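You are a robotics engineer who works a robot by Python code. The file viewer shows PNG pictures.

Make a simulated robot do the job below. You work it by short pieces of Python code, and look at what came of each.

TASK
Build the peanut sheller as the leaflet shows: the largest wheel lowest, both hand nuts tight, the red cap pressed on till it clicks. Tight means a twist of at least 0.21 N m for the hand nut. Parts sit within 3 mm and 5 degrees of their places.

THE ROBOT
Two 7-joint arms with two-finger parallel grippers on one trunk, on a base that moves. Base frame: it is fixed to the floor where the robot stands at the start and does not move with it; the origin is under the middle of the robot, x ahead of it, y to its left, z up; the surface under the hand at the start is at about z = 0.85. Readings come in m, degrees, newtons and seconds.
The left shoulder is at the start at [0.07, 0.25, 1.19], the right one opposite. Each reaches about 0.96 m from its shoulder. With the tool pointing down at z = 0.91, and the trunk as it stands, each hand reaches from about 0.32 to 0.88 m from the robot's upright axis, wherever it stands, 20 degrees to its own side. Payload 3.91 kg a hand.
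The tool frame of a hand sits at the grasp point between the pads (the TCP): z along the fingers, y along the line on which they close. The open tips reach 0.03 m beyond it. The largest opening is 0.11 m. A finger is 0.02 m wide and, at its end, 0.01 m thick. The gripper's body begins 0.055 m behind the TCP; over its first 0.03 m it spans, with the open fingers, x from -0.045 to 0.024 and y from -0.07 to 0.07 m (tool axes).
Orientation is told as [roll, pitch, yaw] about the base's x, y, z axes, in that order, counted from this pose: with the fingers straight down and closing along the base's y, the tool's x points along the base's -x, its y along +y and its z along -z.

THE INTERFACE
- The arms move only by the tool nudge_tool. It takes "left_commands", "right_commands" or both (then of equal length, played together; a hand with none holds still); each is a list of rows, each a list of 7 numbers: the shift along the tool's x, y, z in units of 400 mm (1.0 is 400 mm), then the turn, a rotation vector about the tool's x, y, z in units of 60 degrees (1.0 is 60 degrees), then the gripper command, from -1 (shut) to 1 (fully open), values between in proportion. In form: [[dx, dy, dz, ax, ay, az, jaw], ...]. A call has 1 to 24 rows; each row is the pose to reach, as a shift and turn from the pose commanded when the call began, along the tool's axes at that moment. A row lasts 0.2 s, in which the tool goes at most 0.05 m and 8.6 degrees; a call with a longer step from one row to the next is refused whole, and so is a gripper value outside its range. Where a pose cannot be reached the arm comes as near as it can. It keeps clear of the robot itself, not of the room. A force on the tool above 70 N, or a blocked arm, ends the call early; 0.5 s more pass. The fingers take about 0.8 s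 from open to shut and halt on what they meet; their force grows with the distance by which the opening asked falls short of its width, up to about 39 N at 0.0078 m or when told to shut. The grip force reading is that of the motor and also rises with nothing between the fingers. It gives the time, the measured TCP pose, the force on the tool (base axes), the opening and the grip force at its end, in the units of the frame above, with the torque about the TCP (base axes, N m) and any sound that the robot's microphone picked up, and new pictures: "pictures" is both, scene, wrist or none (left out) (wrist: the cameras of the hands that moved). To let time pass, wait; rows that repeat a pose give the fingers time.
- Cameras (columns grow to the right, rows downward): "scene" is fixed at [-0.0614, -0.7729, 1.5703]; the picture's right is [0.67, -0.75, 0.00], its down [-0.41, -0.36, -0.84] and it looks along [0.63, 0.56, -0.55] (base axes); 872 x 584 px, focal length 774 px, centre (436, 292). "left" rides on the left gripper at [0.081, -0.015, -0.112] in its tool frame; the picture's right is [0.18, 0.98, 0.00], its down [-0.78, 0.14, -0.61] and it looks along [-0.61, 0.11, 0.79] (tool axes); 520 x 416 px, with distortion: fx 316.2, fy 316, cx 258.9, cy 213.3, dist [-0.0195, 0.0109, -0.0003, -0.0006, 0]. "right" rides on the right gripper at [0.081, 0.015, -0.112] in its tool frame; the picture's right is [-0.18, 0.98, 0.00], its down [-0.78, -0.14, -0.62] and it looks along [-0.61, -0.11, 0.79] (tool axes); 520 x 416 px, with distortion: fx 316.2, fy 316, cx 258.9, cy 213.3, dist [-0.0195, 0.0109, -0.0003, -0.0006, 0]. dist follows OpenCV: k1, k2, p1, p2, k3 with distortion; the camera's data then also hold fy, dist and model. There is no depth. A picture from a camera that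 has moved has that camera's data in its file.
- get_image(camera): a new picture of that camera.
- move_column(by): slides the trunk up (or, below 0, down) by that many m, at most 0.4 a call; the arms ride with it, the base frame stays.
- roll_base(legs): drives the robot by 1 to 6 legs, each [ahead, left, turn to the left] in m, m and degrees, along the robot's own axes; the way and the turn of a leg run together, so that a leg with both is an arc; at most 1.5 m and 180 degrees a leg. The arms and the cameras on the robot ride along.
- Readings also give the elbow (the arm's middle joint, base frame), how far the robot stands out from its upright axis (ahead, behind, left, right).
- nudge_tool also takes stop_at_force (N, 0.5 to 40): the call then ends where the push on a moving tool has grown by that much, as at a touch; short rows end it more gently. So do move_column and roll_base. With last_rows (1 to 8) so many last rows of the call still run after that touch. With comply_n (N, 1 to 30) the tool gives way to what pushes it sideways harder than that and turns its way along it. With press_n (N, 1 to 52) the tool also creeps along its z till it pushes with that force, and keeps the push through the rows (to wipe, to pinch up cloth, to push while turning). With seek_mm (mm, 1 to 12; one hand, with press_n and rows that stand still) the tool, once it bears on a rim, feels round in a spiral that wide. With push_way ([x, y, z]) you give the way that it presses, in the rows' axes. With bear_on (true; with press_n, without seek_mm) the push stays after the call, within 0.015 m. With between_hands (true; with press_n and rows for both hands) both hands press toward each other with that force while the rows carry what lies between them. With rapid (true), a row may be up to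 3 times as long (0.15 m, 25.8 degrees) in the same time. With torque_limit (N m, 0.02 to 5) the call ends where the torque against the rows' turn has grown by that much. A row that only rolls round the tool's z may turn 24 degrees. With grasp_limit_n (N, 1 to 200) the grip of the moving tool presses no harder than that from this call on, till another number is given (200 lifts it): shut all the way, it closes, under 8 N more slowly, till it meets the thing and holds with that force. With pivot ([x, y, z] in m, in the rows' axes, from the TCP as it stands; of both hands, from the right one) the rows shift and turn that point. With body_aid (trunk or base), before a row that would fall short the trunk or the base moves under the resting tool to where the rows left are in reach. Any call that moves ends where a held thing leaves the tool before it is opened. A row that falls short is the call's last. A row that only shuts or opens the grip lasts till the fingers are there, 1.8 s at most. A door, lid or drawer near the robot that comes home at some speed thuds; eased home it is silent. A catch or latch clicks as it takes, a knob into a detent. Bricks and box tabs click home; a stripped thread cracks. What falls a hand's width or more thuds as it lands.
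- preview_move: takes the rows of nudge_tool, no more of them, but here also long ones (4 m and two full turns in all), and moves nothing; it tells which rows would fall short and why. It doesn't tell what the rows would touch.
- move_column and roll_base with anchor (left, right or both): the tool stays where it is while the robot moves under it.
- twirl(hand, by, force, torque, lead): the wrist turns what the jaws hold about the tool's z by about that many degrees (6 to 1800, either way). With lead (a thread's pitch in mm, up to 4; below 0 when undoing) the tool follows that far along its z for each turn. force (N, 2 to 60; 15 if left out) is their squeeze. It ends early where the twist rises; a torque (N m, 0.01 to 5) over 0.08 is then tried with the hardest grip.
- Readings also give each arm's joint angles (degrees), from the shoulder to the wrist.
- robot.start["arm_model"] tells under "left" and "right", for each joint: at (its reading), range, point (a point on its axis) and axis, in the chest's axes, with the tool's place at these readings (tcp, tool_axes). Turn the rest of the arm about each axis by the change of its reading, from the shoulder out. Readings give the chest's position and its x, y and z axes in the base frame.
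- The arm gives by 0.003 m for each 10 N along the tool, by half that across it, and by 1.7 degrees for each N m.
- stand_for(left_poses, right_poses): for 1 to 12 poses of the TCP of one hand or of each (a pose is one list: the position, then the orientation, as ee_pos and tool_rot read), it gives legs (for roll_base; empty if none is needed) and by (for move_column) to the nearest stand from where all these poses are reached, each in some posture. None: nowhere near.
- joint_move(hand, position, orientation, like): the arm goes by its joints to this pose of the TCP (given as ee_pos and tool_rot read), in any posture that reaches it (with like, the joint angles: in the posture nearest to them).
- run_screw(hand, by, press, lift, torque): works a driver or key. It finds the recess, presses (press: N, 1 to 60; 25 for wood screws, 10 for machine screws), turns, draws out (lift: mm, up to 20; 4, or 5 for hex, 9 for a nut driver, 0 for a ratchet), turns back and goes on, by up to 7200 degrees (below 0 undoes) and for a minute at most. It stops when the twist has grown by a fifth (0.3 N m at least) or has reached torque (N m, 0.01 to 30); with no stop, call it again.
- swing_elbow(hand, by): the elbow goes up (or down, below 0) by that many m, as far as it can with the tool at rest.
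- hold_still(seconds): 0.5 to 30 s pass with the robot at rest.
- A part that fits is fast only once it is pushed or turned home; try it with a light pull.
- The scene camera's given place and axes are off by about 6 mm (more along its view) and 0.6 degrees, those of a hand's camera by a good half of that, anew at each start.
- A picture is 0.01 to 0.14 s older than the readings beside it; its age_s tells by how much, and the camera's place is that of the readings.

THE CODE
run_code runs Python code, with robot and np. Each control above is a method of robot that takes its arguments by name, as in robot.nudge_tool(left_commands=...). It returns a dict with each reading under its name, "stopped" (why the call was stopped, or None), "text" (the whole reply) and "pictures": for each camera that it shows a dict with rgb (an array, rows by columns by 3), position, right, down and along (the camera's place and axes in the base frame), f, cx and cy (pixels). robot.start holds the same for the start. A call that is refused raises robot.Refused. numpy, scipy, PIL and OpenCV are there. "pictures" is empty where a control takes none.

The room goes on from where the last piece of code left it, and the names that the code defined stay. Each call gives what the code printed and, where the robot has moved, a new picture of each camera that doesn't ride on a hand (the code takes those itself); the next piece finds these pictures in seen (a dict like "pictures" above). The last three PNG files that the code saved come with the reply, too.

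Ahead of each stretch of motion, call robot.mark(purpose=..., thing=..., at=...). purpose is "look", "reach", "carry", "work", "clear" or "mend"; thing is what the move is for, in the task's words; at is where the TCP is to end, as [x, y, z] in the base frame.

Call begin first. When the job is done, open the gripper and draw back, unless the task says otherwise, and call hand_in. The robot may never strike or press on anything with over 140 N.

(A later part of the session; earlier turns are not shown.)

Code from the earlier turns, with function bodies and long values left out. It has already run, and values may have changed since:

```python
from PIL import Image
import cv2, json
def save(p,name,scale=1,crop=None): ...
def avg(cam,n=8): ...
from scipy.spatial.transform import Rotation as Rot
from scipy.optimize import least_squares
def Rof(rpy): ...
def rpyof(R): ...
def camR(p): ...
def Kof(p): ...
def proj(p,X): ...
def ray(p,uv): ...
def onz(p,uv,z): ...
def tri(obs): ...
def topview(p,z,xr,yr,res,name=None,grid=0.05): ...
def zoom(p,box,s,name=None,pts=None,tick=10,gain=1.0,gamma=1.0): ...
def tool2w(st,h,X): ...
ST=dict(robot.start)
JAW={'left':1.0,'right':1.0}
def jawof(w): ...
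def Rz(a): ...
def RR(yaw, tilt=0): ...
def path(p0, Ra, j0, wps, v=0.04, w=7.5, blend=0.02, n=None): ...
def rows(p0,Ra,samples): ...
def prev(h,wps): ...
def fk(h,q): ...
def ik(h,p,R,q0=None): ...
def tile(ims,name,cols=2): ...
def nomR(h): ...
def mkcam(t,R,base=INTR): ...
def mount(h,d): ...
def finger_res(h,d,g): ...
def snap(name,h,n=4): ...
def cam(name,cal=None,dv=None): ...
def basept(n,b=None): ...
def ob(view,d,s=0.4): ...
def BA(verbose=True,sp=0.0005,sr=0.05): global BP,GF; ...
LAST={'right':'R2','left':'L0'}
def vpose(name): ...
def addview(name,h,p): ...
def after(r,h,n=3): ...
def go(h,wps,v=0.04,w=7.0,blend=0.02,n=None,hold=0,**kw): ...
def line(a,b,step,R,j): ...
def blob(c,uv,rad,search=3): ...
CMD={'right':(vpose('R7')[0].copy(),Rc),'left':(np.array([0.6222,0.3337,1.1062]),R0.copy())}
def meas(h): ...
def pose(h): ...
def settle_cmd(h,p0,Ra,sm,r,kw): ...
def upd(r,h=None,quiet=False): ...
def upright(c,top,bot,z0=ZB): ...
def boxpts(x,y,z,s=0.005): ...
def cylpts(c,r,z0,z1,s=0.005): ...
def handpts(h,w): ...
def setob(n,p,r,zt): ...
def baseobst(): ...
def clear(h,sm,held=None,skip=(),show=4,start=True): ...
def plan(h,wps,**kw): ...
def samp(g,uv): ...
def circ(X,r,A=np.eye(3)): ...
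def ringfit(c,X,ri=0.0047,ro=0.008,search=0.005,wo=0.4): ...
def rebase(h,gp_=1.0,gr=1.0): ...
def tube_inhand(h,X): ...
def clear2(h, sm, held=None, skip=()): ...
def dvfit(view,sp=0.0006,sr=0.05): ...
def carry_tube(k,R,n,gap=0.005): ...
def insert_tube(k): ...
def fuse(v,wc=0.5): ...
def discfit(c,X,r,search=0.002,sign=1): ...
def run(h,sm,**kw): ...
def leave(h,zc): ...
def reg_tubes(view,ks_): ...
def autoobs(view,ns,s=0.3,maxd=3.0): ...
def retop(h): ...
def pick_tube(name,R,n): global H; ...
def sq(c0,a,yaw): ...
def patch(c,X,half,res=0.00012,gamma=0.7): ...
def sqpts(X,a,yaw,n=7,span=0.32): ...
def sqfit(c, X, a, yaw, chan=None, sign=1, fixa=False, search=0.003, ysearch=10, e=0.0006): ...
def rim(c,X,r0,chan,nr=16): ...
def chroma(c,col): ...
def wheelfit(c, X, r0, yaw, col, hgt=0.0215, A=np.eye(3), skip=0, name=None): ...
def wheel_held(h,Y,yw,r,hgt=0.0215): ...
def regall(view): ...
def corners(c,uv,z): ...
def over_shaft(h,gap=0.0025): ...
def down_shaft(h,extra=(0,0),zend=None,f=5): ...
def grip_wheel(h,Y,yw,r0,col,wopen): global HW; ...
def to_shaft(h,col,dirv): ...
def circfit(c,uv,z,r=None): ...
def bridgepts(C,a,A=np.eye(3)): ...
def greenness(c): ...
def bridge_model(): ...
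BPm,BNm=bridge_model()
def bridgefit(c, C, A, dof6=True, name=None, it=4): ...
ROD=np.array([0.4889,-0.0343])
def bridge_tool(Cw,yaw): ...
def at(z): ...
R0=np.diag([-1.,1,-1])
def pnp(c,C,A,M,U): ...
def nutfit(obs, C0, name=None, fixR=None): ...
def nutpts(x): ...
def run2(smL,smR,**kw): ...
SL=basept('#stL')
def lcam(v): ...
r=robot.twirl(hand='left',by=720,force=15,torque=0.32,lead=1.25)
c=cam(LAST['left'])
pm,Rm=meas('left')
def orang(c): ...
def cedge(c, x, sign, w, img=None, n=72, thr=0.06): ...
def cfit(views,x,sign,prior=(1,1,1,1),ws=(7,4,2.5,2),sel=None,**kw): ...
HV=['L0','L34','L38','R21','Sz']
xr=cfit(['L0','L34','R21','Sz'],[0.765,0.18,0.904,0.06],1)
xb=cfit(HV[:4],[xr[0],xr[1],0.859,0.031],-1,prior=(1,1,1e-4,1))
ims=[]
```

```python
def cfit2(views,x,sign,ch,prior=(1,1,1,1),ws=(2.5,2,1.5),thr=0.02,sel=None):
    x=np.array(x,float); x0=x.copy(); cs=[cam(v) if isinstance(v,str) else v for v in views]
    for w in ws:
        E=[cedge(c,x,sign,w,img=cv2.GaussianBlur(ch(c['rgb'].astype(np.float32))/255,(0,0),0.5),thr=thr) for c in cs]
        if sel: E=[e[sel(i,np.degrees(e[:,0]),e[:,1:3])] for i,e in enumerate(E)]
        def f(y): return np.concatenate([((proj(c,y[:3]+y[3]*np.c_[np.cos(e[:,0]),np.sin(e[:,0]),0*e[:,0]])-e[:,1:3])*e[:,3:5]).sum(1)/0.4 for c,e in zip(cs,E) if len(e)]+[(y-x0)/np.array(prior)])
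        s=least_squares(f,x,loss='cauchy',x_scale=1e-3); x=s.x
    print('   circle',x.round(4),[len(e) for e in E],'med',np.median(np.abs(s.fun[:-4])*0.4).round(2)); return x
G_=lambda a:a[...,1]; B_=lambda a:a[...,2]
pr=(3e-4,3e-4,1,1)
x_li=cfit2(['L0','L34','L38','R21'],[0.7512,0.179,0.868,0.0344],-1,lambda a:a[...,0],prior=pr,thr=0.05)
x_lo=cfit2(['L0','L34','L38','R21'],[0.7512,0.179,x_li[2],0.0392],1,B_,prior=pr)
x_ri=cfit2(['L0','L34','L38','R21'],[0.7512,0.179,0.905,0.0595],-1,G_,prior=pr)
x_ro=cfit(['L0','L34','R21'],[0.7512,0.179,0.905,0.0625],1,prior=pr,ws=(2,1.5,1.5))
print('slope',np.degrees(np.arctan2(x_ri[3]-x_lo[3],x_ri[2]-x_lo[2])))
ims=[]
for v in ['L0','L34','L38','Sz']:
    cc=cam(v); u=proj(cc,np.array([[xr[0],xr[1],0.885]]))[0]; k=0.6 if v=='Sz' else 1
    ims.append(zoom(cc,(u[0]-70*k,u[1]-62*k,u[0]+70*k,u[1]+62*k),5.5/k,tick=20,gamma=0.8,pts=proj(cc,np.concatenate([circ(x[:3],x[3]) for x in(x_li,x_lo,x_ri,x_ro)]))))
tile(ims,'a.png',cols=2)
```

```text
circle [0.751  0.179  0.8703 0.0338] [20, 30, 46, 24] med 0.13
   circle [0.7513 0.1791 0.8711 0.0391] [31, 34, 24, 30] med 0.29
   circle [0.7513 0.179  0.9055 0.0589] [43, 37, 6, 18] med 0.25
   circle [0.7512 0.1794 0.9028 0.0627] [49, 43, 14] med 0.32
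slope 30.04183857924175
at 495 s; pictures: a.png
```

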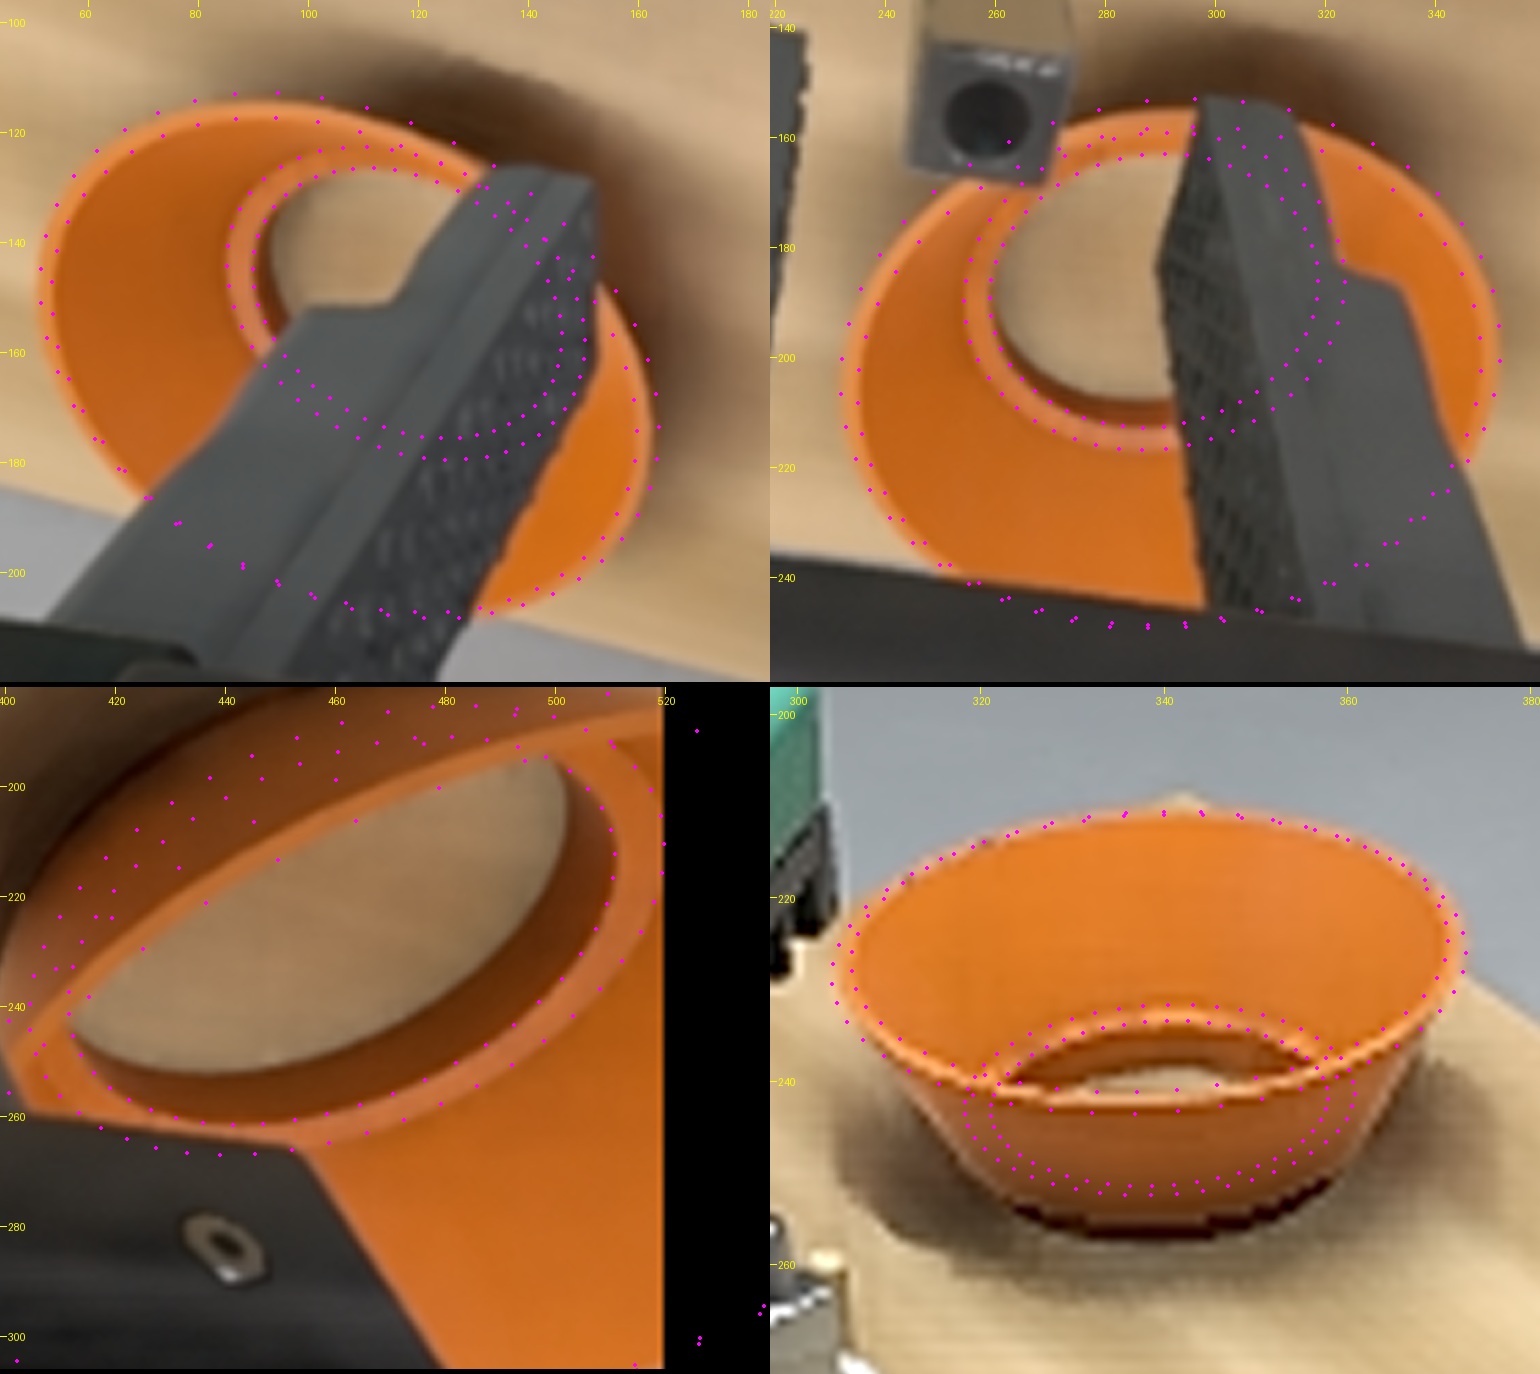

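```python
HC=np.array([0.7512,0.1791]); tw=29.7
def RT(yaw,t): return Rz(yaw)@Rot.from_euler('x',t,degrees=True).as_matrix()@R0
def hopgrasp(C,zrim,yaw,d=0.018):
    R=RT(yaw,tw); inw=(Rz(yaw)@[0,1,0]); rim=np.array([C[0],C[1],zrim])-0.0605*inw
    return rim+R[:,2]*(d-0.03),R
for yw in (-135,-120,-150):
    g,Rg=hopgrasp(HC,0.9055,yw); g2,_=hopgrasp(ROD,0.992,yw)
    print(yw,g,g2,prev('left',[(g-0.04*Rg[:,2],Rg),(g,Rg),(g+[0,0,0.19],Rg),(g2+[0,0,0.105],Rg),(g2,Rg)]))
g,Rg=hopgrasp(HC,0.9055,-135); pc,Rc=pose('left')
pre=g-0.032*Rg[:,2]
sm=plan('left',[(pc+[0,0,0.022],Rc),(pc+[0.05,0.055,0.03],RT(-145,8),jawof(0.036)),(g-0.075*Rg[:,2],Rg,jawof(0.03)),(pre,Rg)],v=0.032,blend=0.014)
setob('hopper',HC,0.062,0.9055); setob('woodpeg',(0.651,0.2315),0.011,0.878)
print(len(sm)); clear('left',sm); clear('left',sm+[(g,Rg,jawof(0.03))],skip=('hopper',))
```

```text
-135 [0.7042 0.2261 0.9159] [0.4419 0.0127 1.0024] every row is in reach
-120 [0.6937 0.2123 0.9159] [ 0.4314 -0.0011  1.0024] every row is in reach
-150 [0.718  0.2366 0.9159] [0.4557 0.0232 1.0024] every row is in reach
12
   clear: [('nutL', 'finger', np.float64(7.5), 0.0), ('studL', 'finger', np.float64(18.4), 0.0), ('hopper', 'finger', np.float64(19.1), 0.97), ('armL0', 'finger', np.float64(20.7), 0.0)]
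   clear: [('nutL', 'finger', np.float64(7.5), 0.0), ('studL', 'finger', np.float64(18.4), 0.0), ('armL0', 'finger', np.float64(20.7), 0.0), ('armL1', 'finger', np.float64(21.0), 0.0)]
at 495 s; pictures: scene
```

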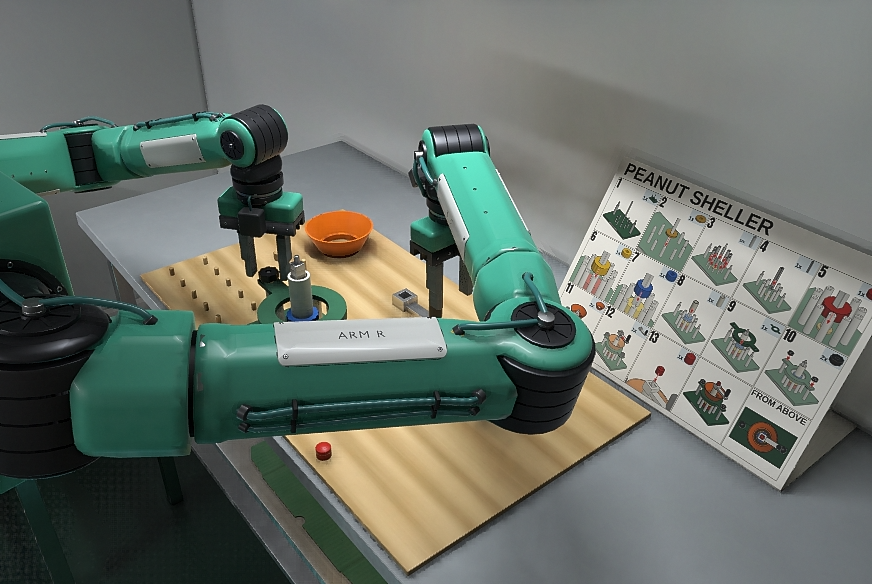

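```python
robot.mark(purpose="reach",thing="hopper",at=[float(v) for v in g])
r=run('left',sm)
c=cam(LAST['left'])
zoom(c,(130,0,520,300),3.2,'a.png',tick=20,gamma=0.8,pts=proj(c,np.concatenate([circ(x[:3],x[3]) for x in(x_li,x_lo,x_ri,x_ro)])))
```

```text
t 498.8 left [0.6904, 0.2379, 0.9434] [29.6, 0.0, -135.0] F [0.1, 0.1, 0.6] T [0.0, 0.01, -0.02] open 0.03 0.1
   view L67 fused [0.6911 0.2377 0.9434] [  29.69    0.07 -134.99]
   meas-cmd mm [-1.9  0.4 -0.4] [ 0.06 -0.05  0.01]
   q [63.9, 47.3, -64.0, 93.3, 74.8, -67.2, -94.4]
at 499 s; pictures: scene, a.png
```

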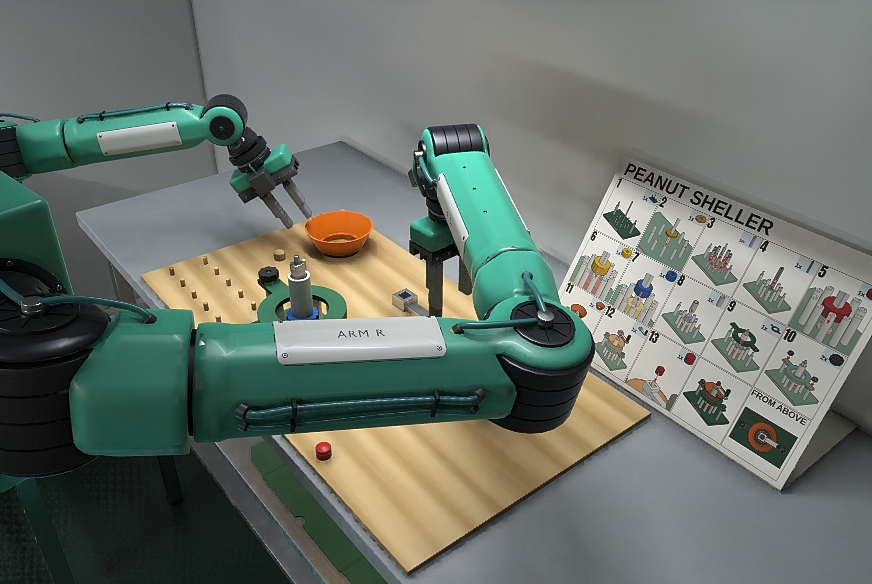

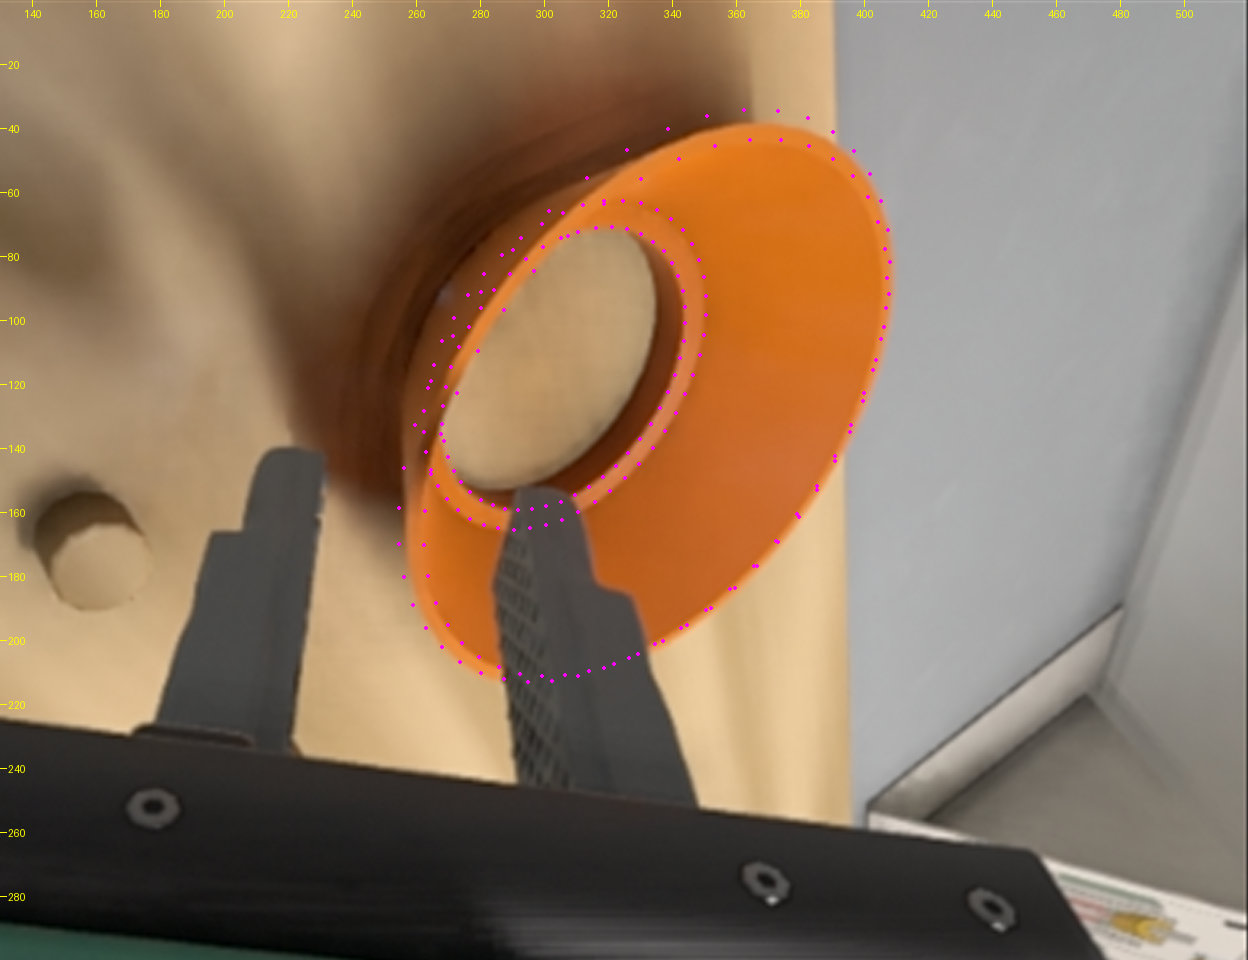

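```python
HM=[(0.0465,0.0620,1,'or'),(0.0465,0.0590,-1,'G'),(0.0115,0.0339,-1,'R'),(0.0115,0.0391,1,'B'),(0.0,0.0342,-1,'or')]
def hopfit(c,C,A,tilt=0.05,dz=0.003,name=None,ws=(4,2.5,1.5),use=(0,1,2,3,4)):
    # C: centre of the spigot's lower end
    rgb=c['rgb'].astype(np.float32); IM={'or':orang(c)}
    for k,n in enumerate('RGB'): IM[n]=cv2.GaussianBlur(rgb[...,k]/255,(0,0),0.5)
    a=np.linspace(0,2*np.pi,72,endpoint=False); N=np.c_[np.cos(a),np.sin(a),0*a]; C=C.copy(); A=A.copy(); C0=C.copy(); A0=A.copy()
    for w in ws:
        L=[];Q=[];NN=[]; s=np.arange(-w,w+.01,0.2)
        for k in use:
            z,r_,sg,ch=HM[k]; Pl=N*r_+[0,0,z]; P=C+Pl@A.T; u=proj(c,P); t=proj(c,P+np.cross([0,0,1],N)@A.T*1e-3)-u; m=proj(c,P+N@A.T*1e-3)-u
            n2=np.c_[t[:,1],-t[:,0]]; n2/=np.linalg.norm(n2,axis=1,keepdims=True); n2*=np.sign((n2*m).sum(1))[:,None]
            for i in range(72):
                if not(w+2<u[i,0]<rgb.shape[1]-w-3 and w+2<u[i,1]<rgb.shape[0]-w-3): continue
                uv=u[i]+s[:,None]*n2[i]; d=sg*(samp(IM[ch],uv-0.7*n2[i])-samp(IM[ch],uv+0.7*n2[i])); j=np.argmax(d)
                if d[j]>(0.05 if ch in('or','R') else 0.015) and 0<j<len(s)-1: L.append(Pl[i]);Q.append(uv[j]);NN.append(n2[i])
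        L,Q,NN=map(np.array,(L,Q,NN))
        def f(x):
            Ai=Rot.from_rotvec([x[3],x[4],0]).as_matrix()@A
            return np.r_[((proj(c,C+x[:3]+L@Ai.T)-Q)*NN).sum(1)/0.4,(C[2]+x[2]-C0[2])/dz,Rot.from_matrix(Ai@A0.T).as_rotvec()[:2]/tilt]
        r_=least_squares(f,np.zeros(5),loss='cauchy',x_scale=[1e-3]*3+[1e-2]*2); C=C+r_.x[:3]; A=Rot.from_rotvec([r_.x[3],r_.x[4],0]).as_matrix()@A
    print('   hopper',C,'axis deg',np.degrees(A[:2,2]).round(2),'n',len(L),'med',np.median(np.abs(r_.fun[:-3])*0.4).round(2))
    if name:
        U_=proj(c,C+np.concatenate([N[::2]*h[1]+[0,0,h[0]] for h in HM])@A.T); lo=U_.min(0)-25; hi=U_.max(0)+25
        zoom(c,(lo[0],lo[1],hi[0],hi[1]),min(1100/(hi[0]-lo[0]),1000/(hi[1]-lo[1])),name,tick=20,gamma=0.8,pts=U_)
    return C,A
c=cam('L67'); Ch,Ah=hopfit(c,np.array([*HC,0.859]),np.eye(3)); Ch,Ah=hopfit(c,np.array([*HC,0.859]),np.eye(3),tilt=1e-4,dz=1e-4)
g,Rg=hopgrasp(Ch[:2],0.9055,-135); print(g)
gc=g+np.array([0.0003,0.0005,0.0])
sm=line(pose('left')[0],gc+[0,0,0]-0.012*Rg[:,2],0.007,Rg,jawof(0.026))+line(gc-0.012*Rg[:,2],gc,0.004,Rg,jawof(0.02))
r=run('left',sm)
c=cam(LAST['left']); Ch,Ah=hopfit(c,Ch,np.eye(3),tilt=1e-4,dz=1e-4,name='a.png'); pm,Rm=meas('left'); print('grasp point in tool',Rm.T@(hopgrasp(Ch[:2],0.9055,-135)[0]-pm))
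```

```text
hopper [0.7513 0.1771 0.8569] axis deg [-0.45  1.16] n 218 med 0.3
   hopper [0.7511 0.1777 0.8574] axis deg [-0.  0.] n 217 med 0.36
[0.7041 0.2247 0.9159]
t 500.5 left [0.7022, 0.225, 0.9156] [29.9, -0.1, -135.0] F [0.9, 0.0, -0.1] T [-0.05, -0.03, 0.02] open 0.0202 0.1
   view L68 fused [0.7031 0.2244 0.9161] [  29.94   -0.09 -135.04]
   meas-cmd mm [-1.3 -0.7  0.2] [-0.23 -0.1  -0.04]
   q [62.3, 44.5, -64.7, 90.0, 73.2, -64.8, -95.2]
   hopper [0.7517 0.1781 0.8581] axis deg [-0.  0.] n 200 med 0.49
grasp point in tool [0.0016 0.0005 0.0005]
at 501 s; pictures: scene, a.png
```

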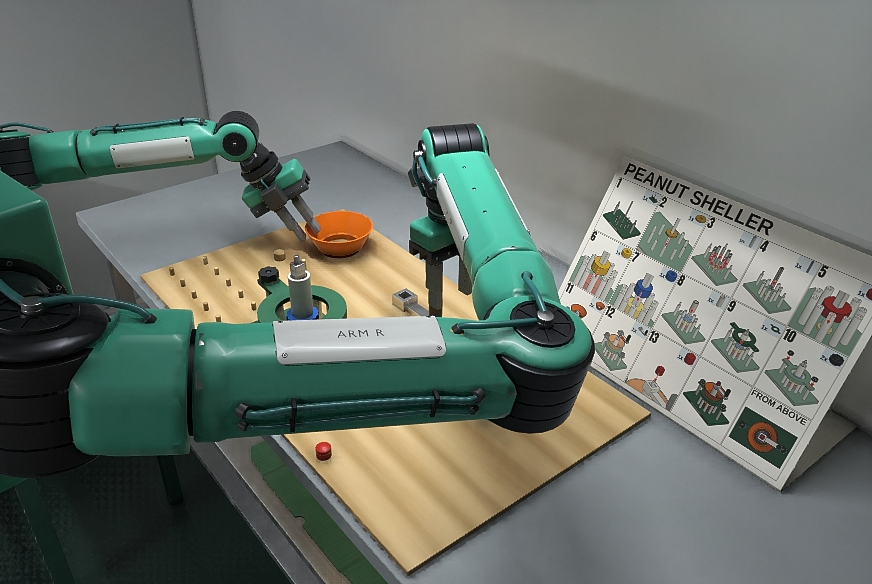

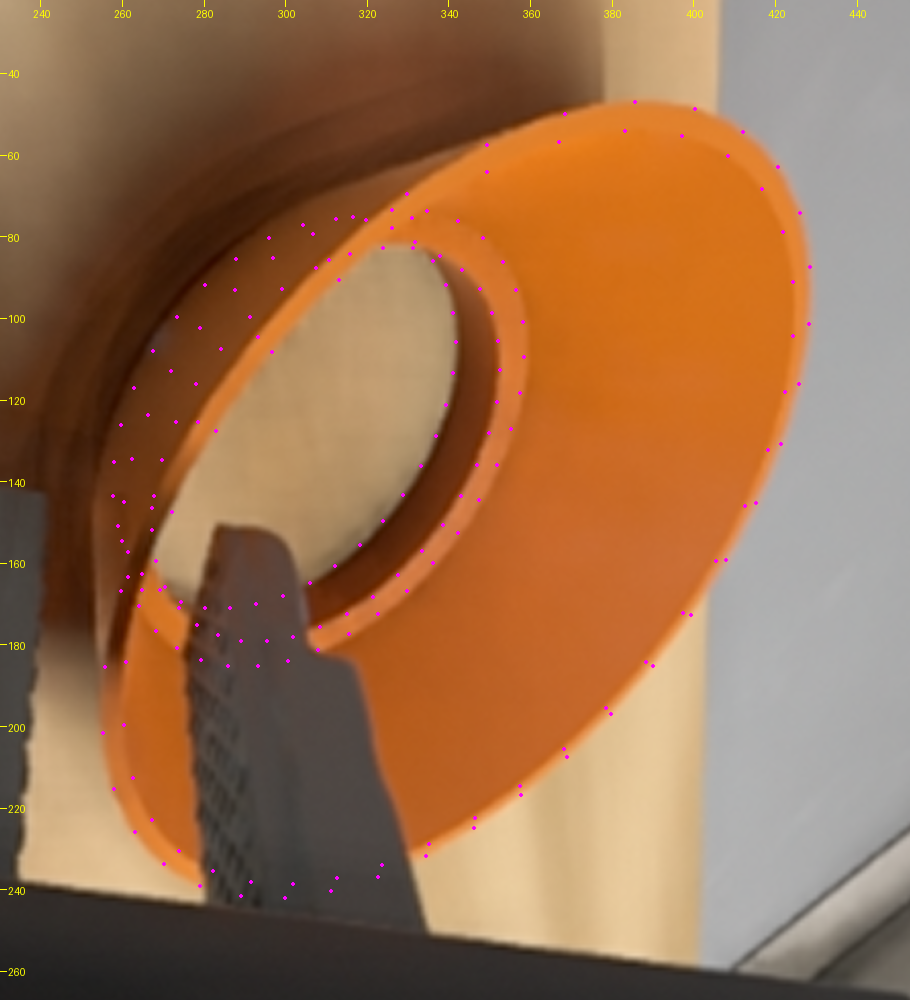

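```python
pc,Rc=pose('left'); q=pc+Rc@np.array([0.0008,0.0005,0])
Ch0=Ch.copy(); HH0=(Rm.T@(Ch-pm),Rm.T@np.eye(3))
r=run('left',[(q,Rc,-1)],grasp_limit_n=30)
c=cam(LAST['left']); pm,Rm=meas('left'); Ch,Ah=hopfit(c,Ch,np.eye(3),name='a.png')
HH=(Rm.T@(Ch-pm),Rm.T@Ah); print(HH[0],HH0[0])
```

```text
t 501.7 left [0.7042, 0.2256, 0.9167] [29.7, 0.0, -135.0] F [-0.4, 0.1, -0.2] T [0.0, 0.01, -0.01] open 0.0029 39.6
   view L69 fused [0.7044 0.2242 0.9174] [  29.77   -0.01 -135.04]
   meas-cmd mm [-0.9 -1.2  1.2] [-0.06 -0.04 -0.04]
   q [62.5, 44.4, -64.8, 89.8, 73.1, -65.0, -95.2]
   hopper [0.7524 0.1768 0.8589] axis deg [-0.54  1.3 ] n 198 med 0.35
[0.0004 0.0295 0.0842] [0.0018 0.0292 0.0838]
at 502 s; pictures: scene, a.png
```

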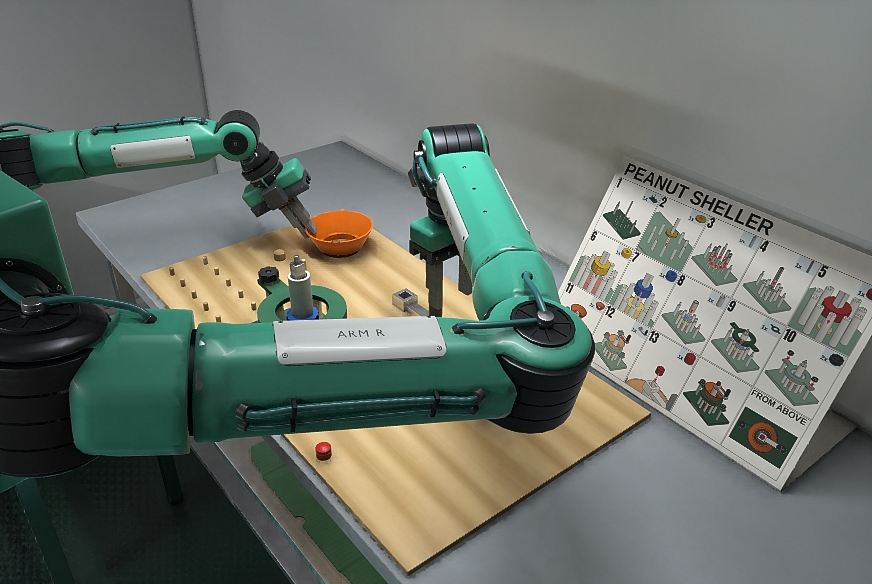

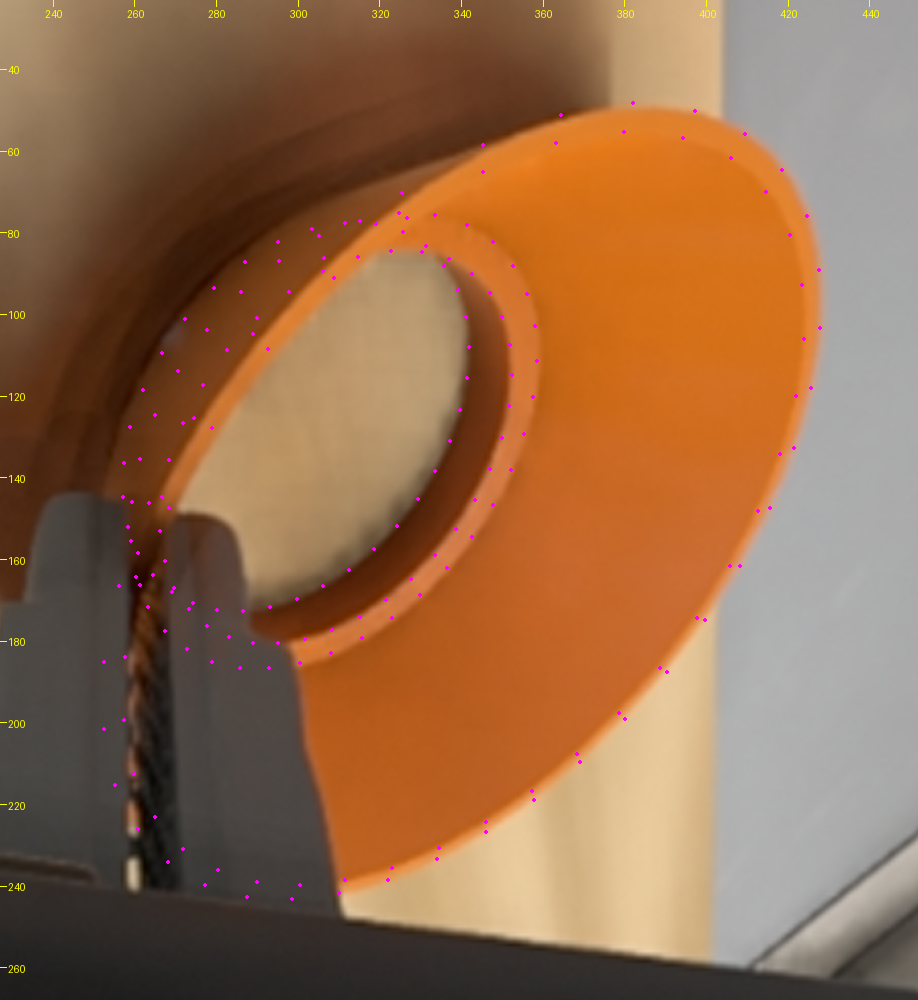

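```python
c=cam('L69'); pm,Rm=meas('left'); Ch,_=hopfit(c,Ch,np.eye(3),tilt=1e-5,dz=0.002,use=(2,3,4))
HH=(Rm.T@(Ch-pm),Rm.T@np.eye(3)); print(HH[0])
pc,Rc=pose('left')
BC=np.array([0.4886,-0.0347])
def hat(xy,z): return np.array([xy[0],xy[1],z])-Rc@HH[0]
robot.mark(purpose="carry",thing="hopper",at=[float(v) for v in hat(BC,0.9456)])
sm=line(pc,pc+[0,0,0.015],0.0075,Rc,-1)
sm+=path(sm[-1][0],Rc,-1,[(hat(Ch[:2]+[-0.02,-0.016],0.95),Rc),(hat([0.62,0.072],1.062),Rc),(hat(BC,1.066),Rc),(hat(BC,1.0),Rc)],v=0.036,blend=0.018)
sm+=line(hat(BC,1.0),hat(BC,0.974),0.013,Rc,-1)+line(hat(BC,0.974),hat(BC,0.960),0.0047,Rc,-1)
hp=np.r_[circ([0,0,0],0.037),circ([0,0,0],0.034),circ([0,0,0.008],0.043),circ([0,0,0.028],0.052),circ([0,0,0.0465],0.062)]
HHP=HH[0]+hp@HH[1].T
print(len(sm)); clear('left',sm,held=(HHP,0.003),skip=('hopper',))
r=run('left',sm)
c=lcam(LAST['left']); pm,Rm=meas('left'); Ch,Ah=hopfit(c,pm+Rm@HH[0],Rm@HH[1],name='a.png'); print('in hand',Rm.T@(Ch-pm))
Image.fromarray(np.clip(c['rgb'],0,255).astype(np.uint8)).resize((1040,832)).save('b.png')
```

```text
hopper [0.7519 0.1776 0.8603] axis deg [-0.  0.] n 109 med 0.31
[0.0007 0.0294 0.0826]
22
   clear: [('bridge', 'held', np.float64(6.5), 0.98), ('tube8', 'held', np.float64(15.8), 0.98), ('tube7', 'held', np.float64(15.9), 0.98), ('tube9', 'held', np.float64(15.9), 0.98)]
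t 506.3 left [0.4408, 0.0124, 1.0159] [29.7, 0.0, -135.0] F [-0.5, 0.7, 0.1] T [0.03, 0.05, 0.0] open 0.0028 38.7
   view L70 fused [0.4408 0.0112 1.0174] [  29.75   -0.07 -135.09]
   meas-cmd mm [-0.3 -0.6  0.2] [-0.08  0.01 -0.09]
   q [72.0, 30.3, -73.8, 133.1, 59.0, -87.4, -38.2]
   hopper [ 0.4888 -0.0364  0.9591] axis deg [-0.33  0.68] n 145 med 0.24
in hand [0.0004 0.0298 0.0841]
at 506 s; pictures: scene, a.png, b.png
```

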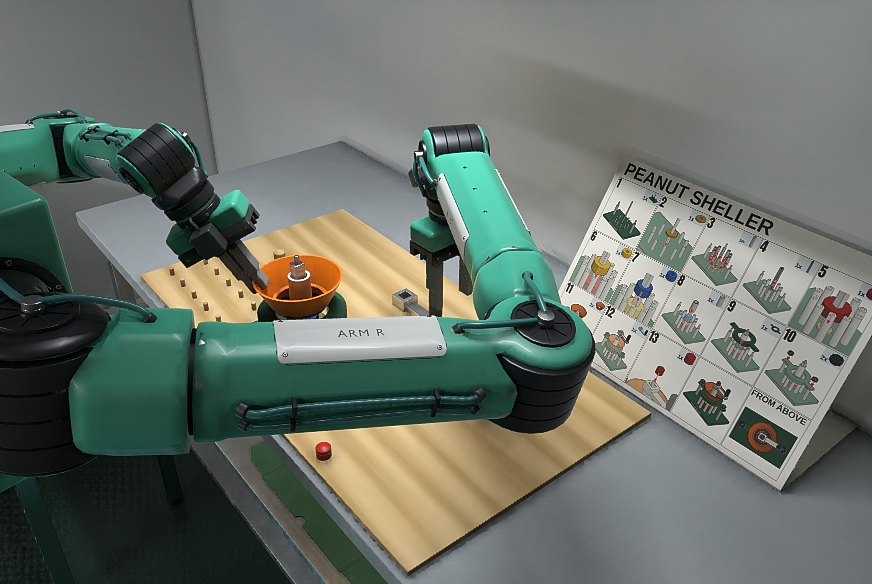

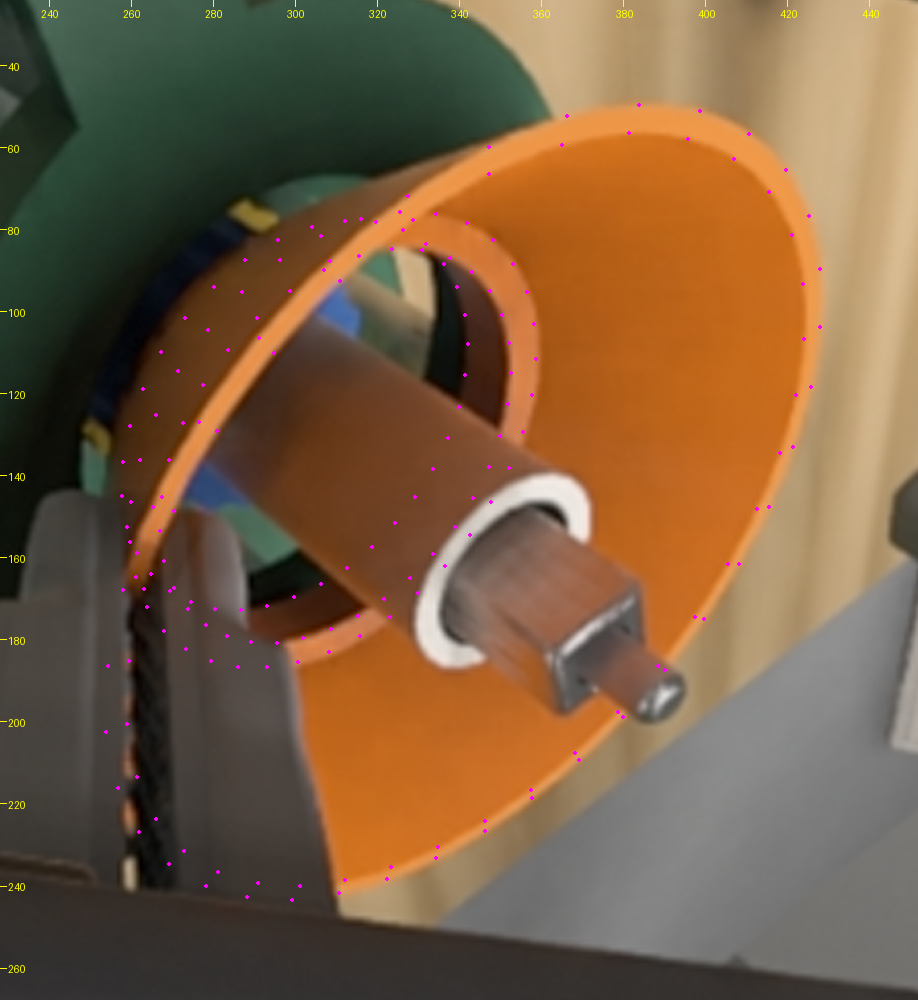

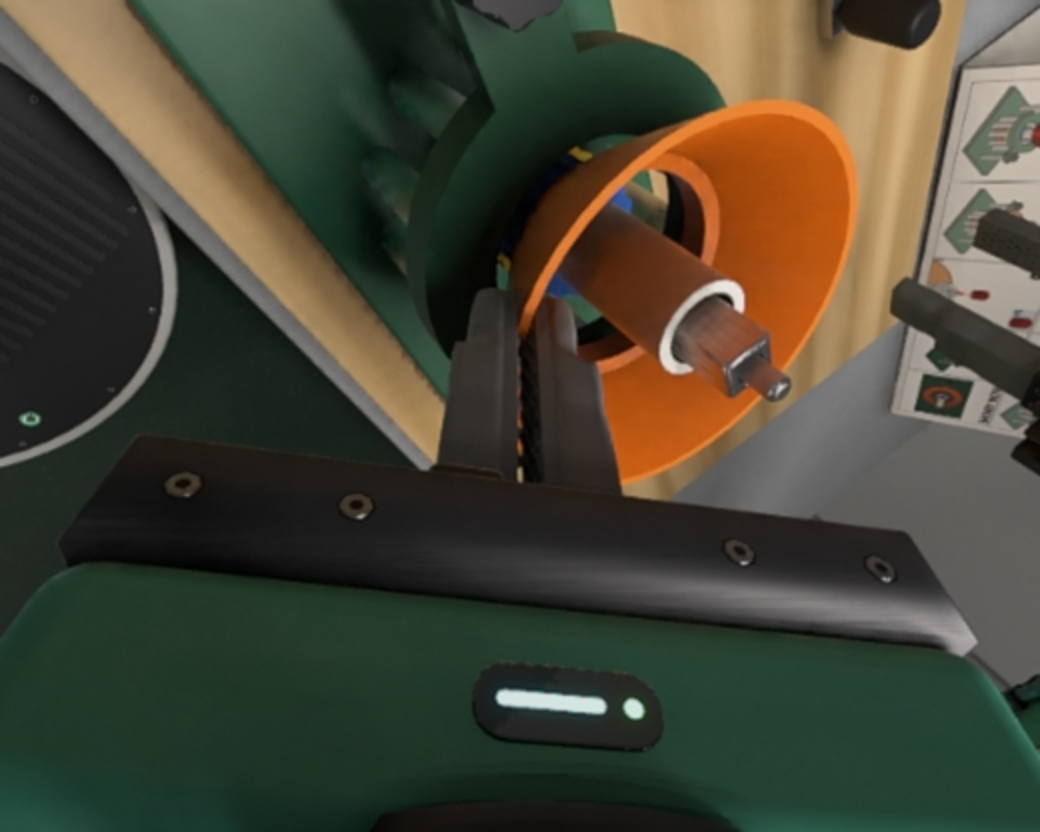

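```python
c=lcam('L70')
class _D(dict): pass
# bridge edges that are not hidden by hopper or fingers
BPm_all,BNm_all=BPm.copy(),BNm.copy()
C4=np.array([0.4886,-0.0347,0.9536]); A4=Rz(-100.1); u=proj(c,C4+BPm@A4.T)
om=cv2.dilate((orang(c)>0.25).astype(np.uint8),np.ones((5,5)))
ok=np.array([0<=a<519 and 0<=b<140 and om[int(b),int(a)]==0 for a,b in u])
BPm,BNm=BPm_all[ok],BNm_all[ok]
for z in (0.953,0.9536,0.9545): C4,A4=bridgefit(c,np.array([0.4886,-0.0347,z]),Rz(-100.1),dof6=False)
C4,A4=bridgefit(c,np.array([0.4886,-0.0347,0.9536]),Rz(-100.1),dof6=False)
BPm,BNm=BPm_all,BNm_all
Cl,_=hopfit(c,Ch,np.eye(3),tilt=1e-5,dz=0.002,use=(2,3,4)); Cl2,_=hopfit(c,Ch,np.eye(3),tilt=1e-5,dz=0.002)
print('rod top',onz(c,np.array([[389.3,193.7]]),1.0388))
zoom(c,(195,5,375,190),5.5,'a.png',tick=10,gamma=0.55,pts=proj(c,np.r_[C4+BPm@A4.T,circ(C4-[0,0,0.008],0.038),circ(Cl+[0,0,0.008],0.042),circ(Cl,0.037)]))
```

```text
bridge [ 0.4893 -0.0354  0.953 ] rpy [   0.      0.   -100.02] n 37 med 0.24
   bridge [ 0.489  -0.0351  0.9536] rpy [   0.      0.   -100.11] n 37 med 0.24
   bridge [ 0.4887 -0.0345  0.9545] rpy [  -0.     -0.   -100.22] n 36 med 0.13
   bridge [ 0.489  -0.0351  0.9536] rpy [   0.      0.   -100.11] n 37 med 0.24
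   hopper [ 0.489  -0.0372  0.9594] axis deg [0. 0.] n 68 med 0.48
   hopper [ 0.4877 -0.0345  0.9603] axis deg [-0.  0.] n 147 med 0.35
rod top [ 0.4893 -0.0341  1.0388]
at 506 s; pictures: a.png
```

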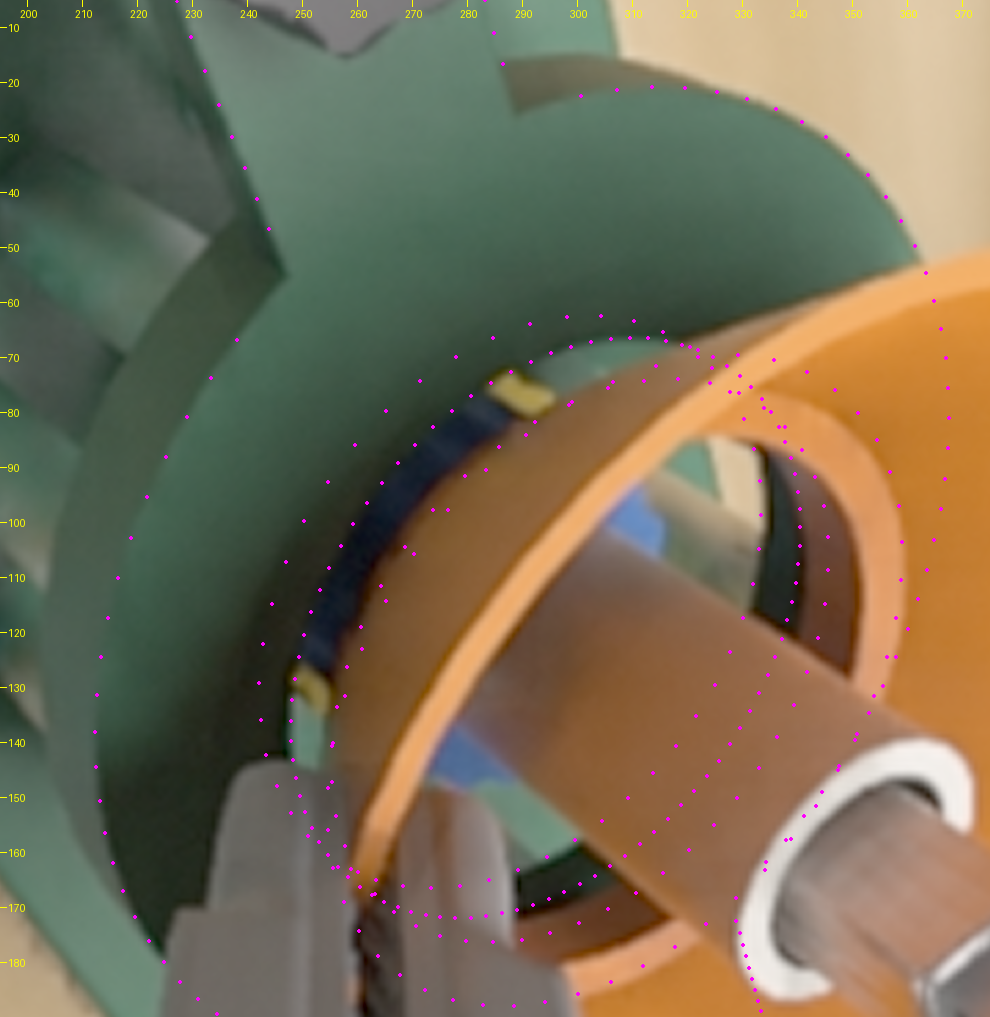

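```python
snap('Sh','scene',10); s=cam('Sh'); s0=cam('Sz')
print('before'); xa=cfit([s0],[0.7512,0.1791,0.9055,0.062],1,prior=(1,1,1e-5,1),ws=(2,1.5,1.5),sel=lambda i,a,u:(a<170)|(a>290))
xb_=cfit2([s0],[0.7512,0.1791,0.9055,0.059],-1,G_,prior=(1,1,1e-5,1),ws=(1.5,1.2,1.2))
print('now'); xa=cfit([s],[0.4885,-0.0355,1.0063,0.062],1,prior=(1,1,1e-5,1),ws=(2,1.5,1.5),sel=lambda i,a,u:(a<110)|(a>290))
xb_=cfit2([s],[0.4885,-0.0355,1.0063,0.059],-1,G_,prior=(1,1,1e-5,1),ws=(1.5,1.2,1.2))
zoom(s,(245,243,355,325),10,'a.png',tick=10,gamma=0.8,pts=proj(s,np.r_[circ([0.4885,-0.0355,1.0063],0.062),circ([0.4889,-0.0343,1.0388],0.0035)[::6],circ([0.4889,-0.0343,1.0085],0.0155)[::3],circ([0.489,-0.0351,0.9536],0.0625)]))
```

```text
before
   circle [0.7488 0.1765 0.9055 0.061 ] [48] med 0.26
   circle [0.7504 0.1779 0.9055 0.0587] [62] med 0.2
now
   circle [ 0.4881 -0.0339  1.0063  0.0585] [34] med 0.17
   circle [ 0.4878 -0.0335  1.0063  0.0587] [66] med 0.18
at 506 s; pictures: a.png
```

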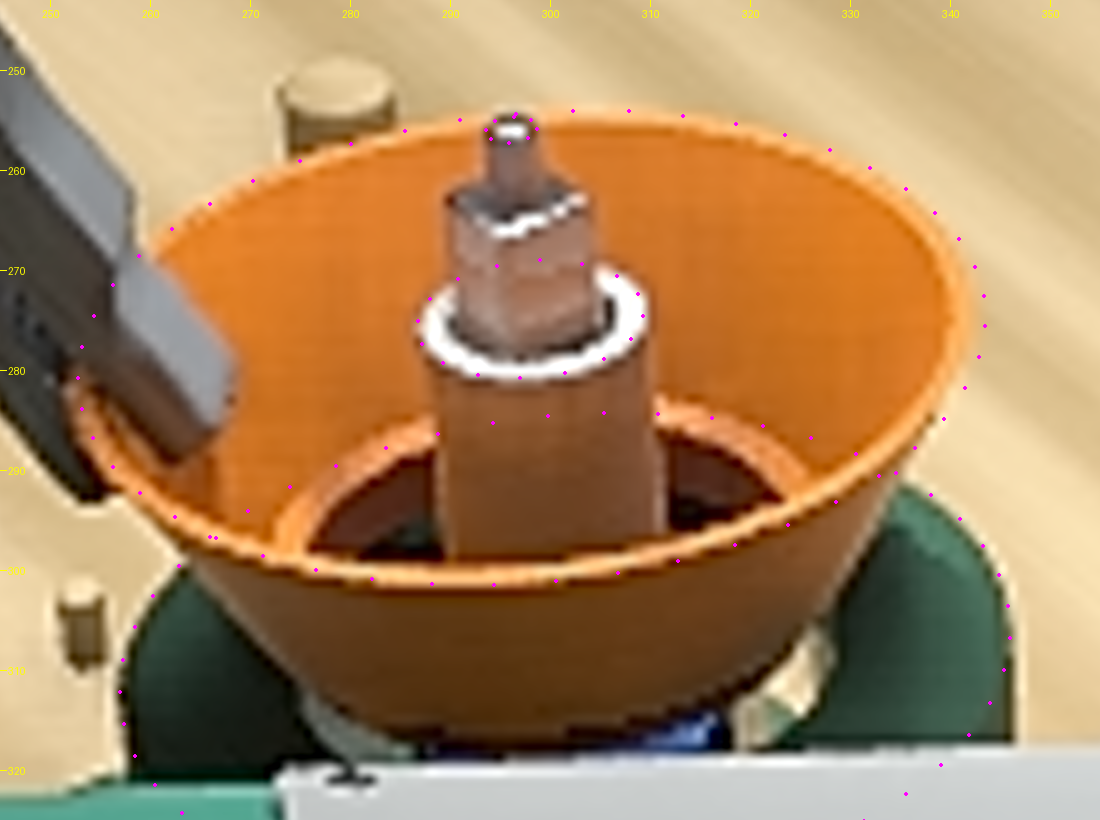

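```python
pc,Rc=pose('left'); q=pc+np.array([0.0010,-0.0004,-0.001])
sm=[(q,Rc,-1),(q-[0,0,0.0015],Rc,-1)]+line(q-[0,0,0.0015],q-[0,0,0.0165],0.00125,Rc,-1)
r=run('left',sm,stop_at_force=4); print(r['stopped'])
c=lcam(LAST['left']); pm,Rm=meas('left'); Ch,Ah=hopfit(c,pm+Rm@HH[0],Rm@HH[1]); print('in hand',Rm.T@(Ch-pm),'pred',pm+Rm@HH[0])
zoom(c,(195,15,435,250),4.3,'a.png',tick=10,gamma=0.55)
```

```text
t 509.9 left [0.4423, 0.012, 1.0027] [29.9, 0.0, -135.1] F [-0.4, 0.6, -0.7] T [0.01, 0.03, -0.03] open 0.0028 39.1
    ["stopped in row 14 (left hand): the force on the tool changed by as much as was asked; the commanded pose now lies on the row's line, as far along as the tool got"]
   view L71 fused [0.4423 0.0107 1.0031] [  29.96   -0.05 -135.13]
   meas-cmd mm [ 0.2 -0.6  0. ] [-0.21 -0.15 -0.13]
   q [70.5, 30.6, -75.2, 132.7, 56.6, -86.1, -38.7]
stopped in row 14 (left hand): the force on the tool changed by as much as was asked; the commanded pose now lies on the row's line, as far along as the tool got
   hopper [ 0.4907 -0.0379  0.9447] axis deg [-0.29  1.03] n 153 med 0.29
in hand [0.0001 0.0303 0.0848] pred [ 0.4898 -0.0361  0.9462]
at 510 s; pictures: scene, a.png
```

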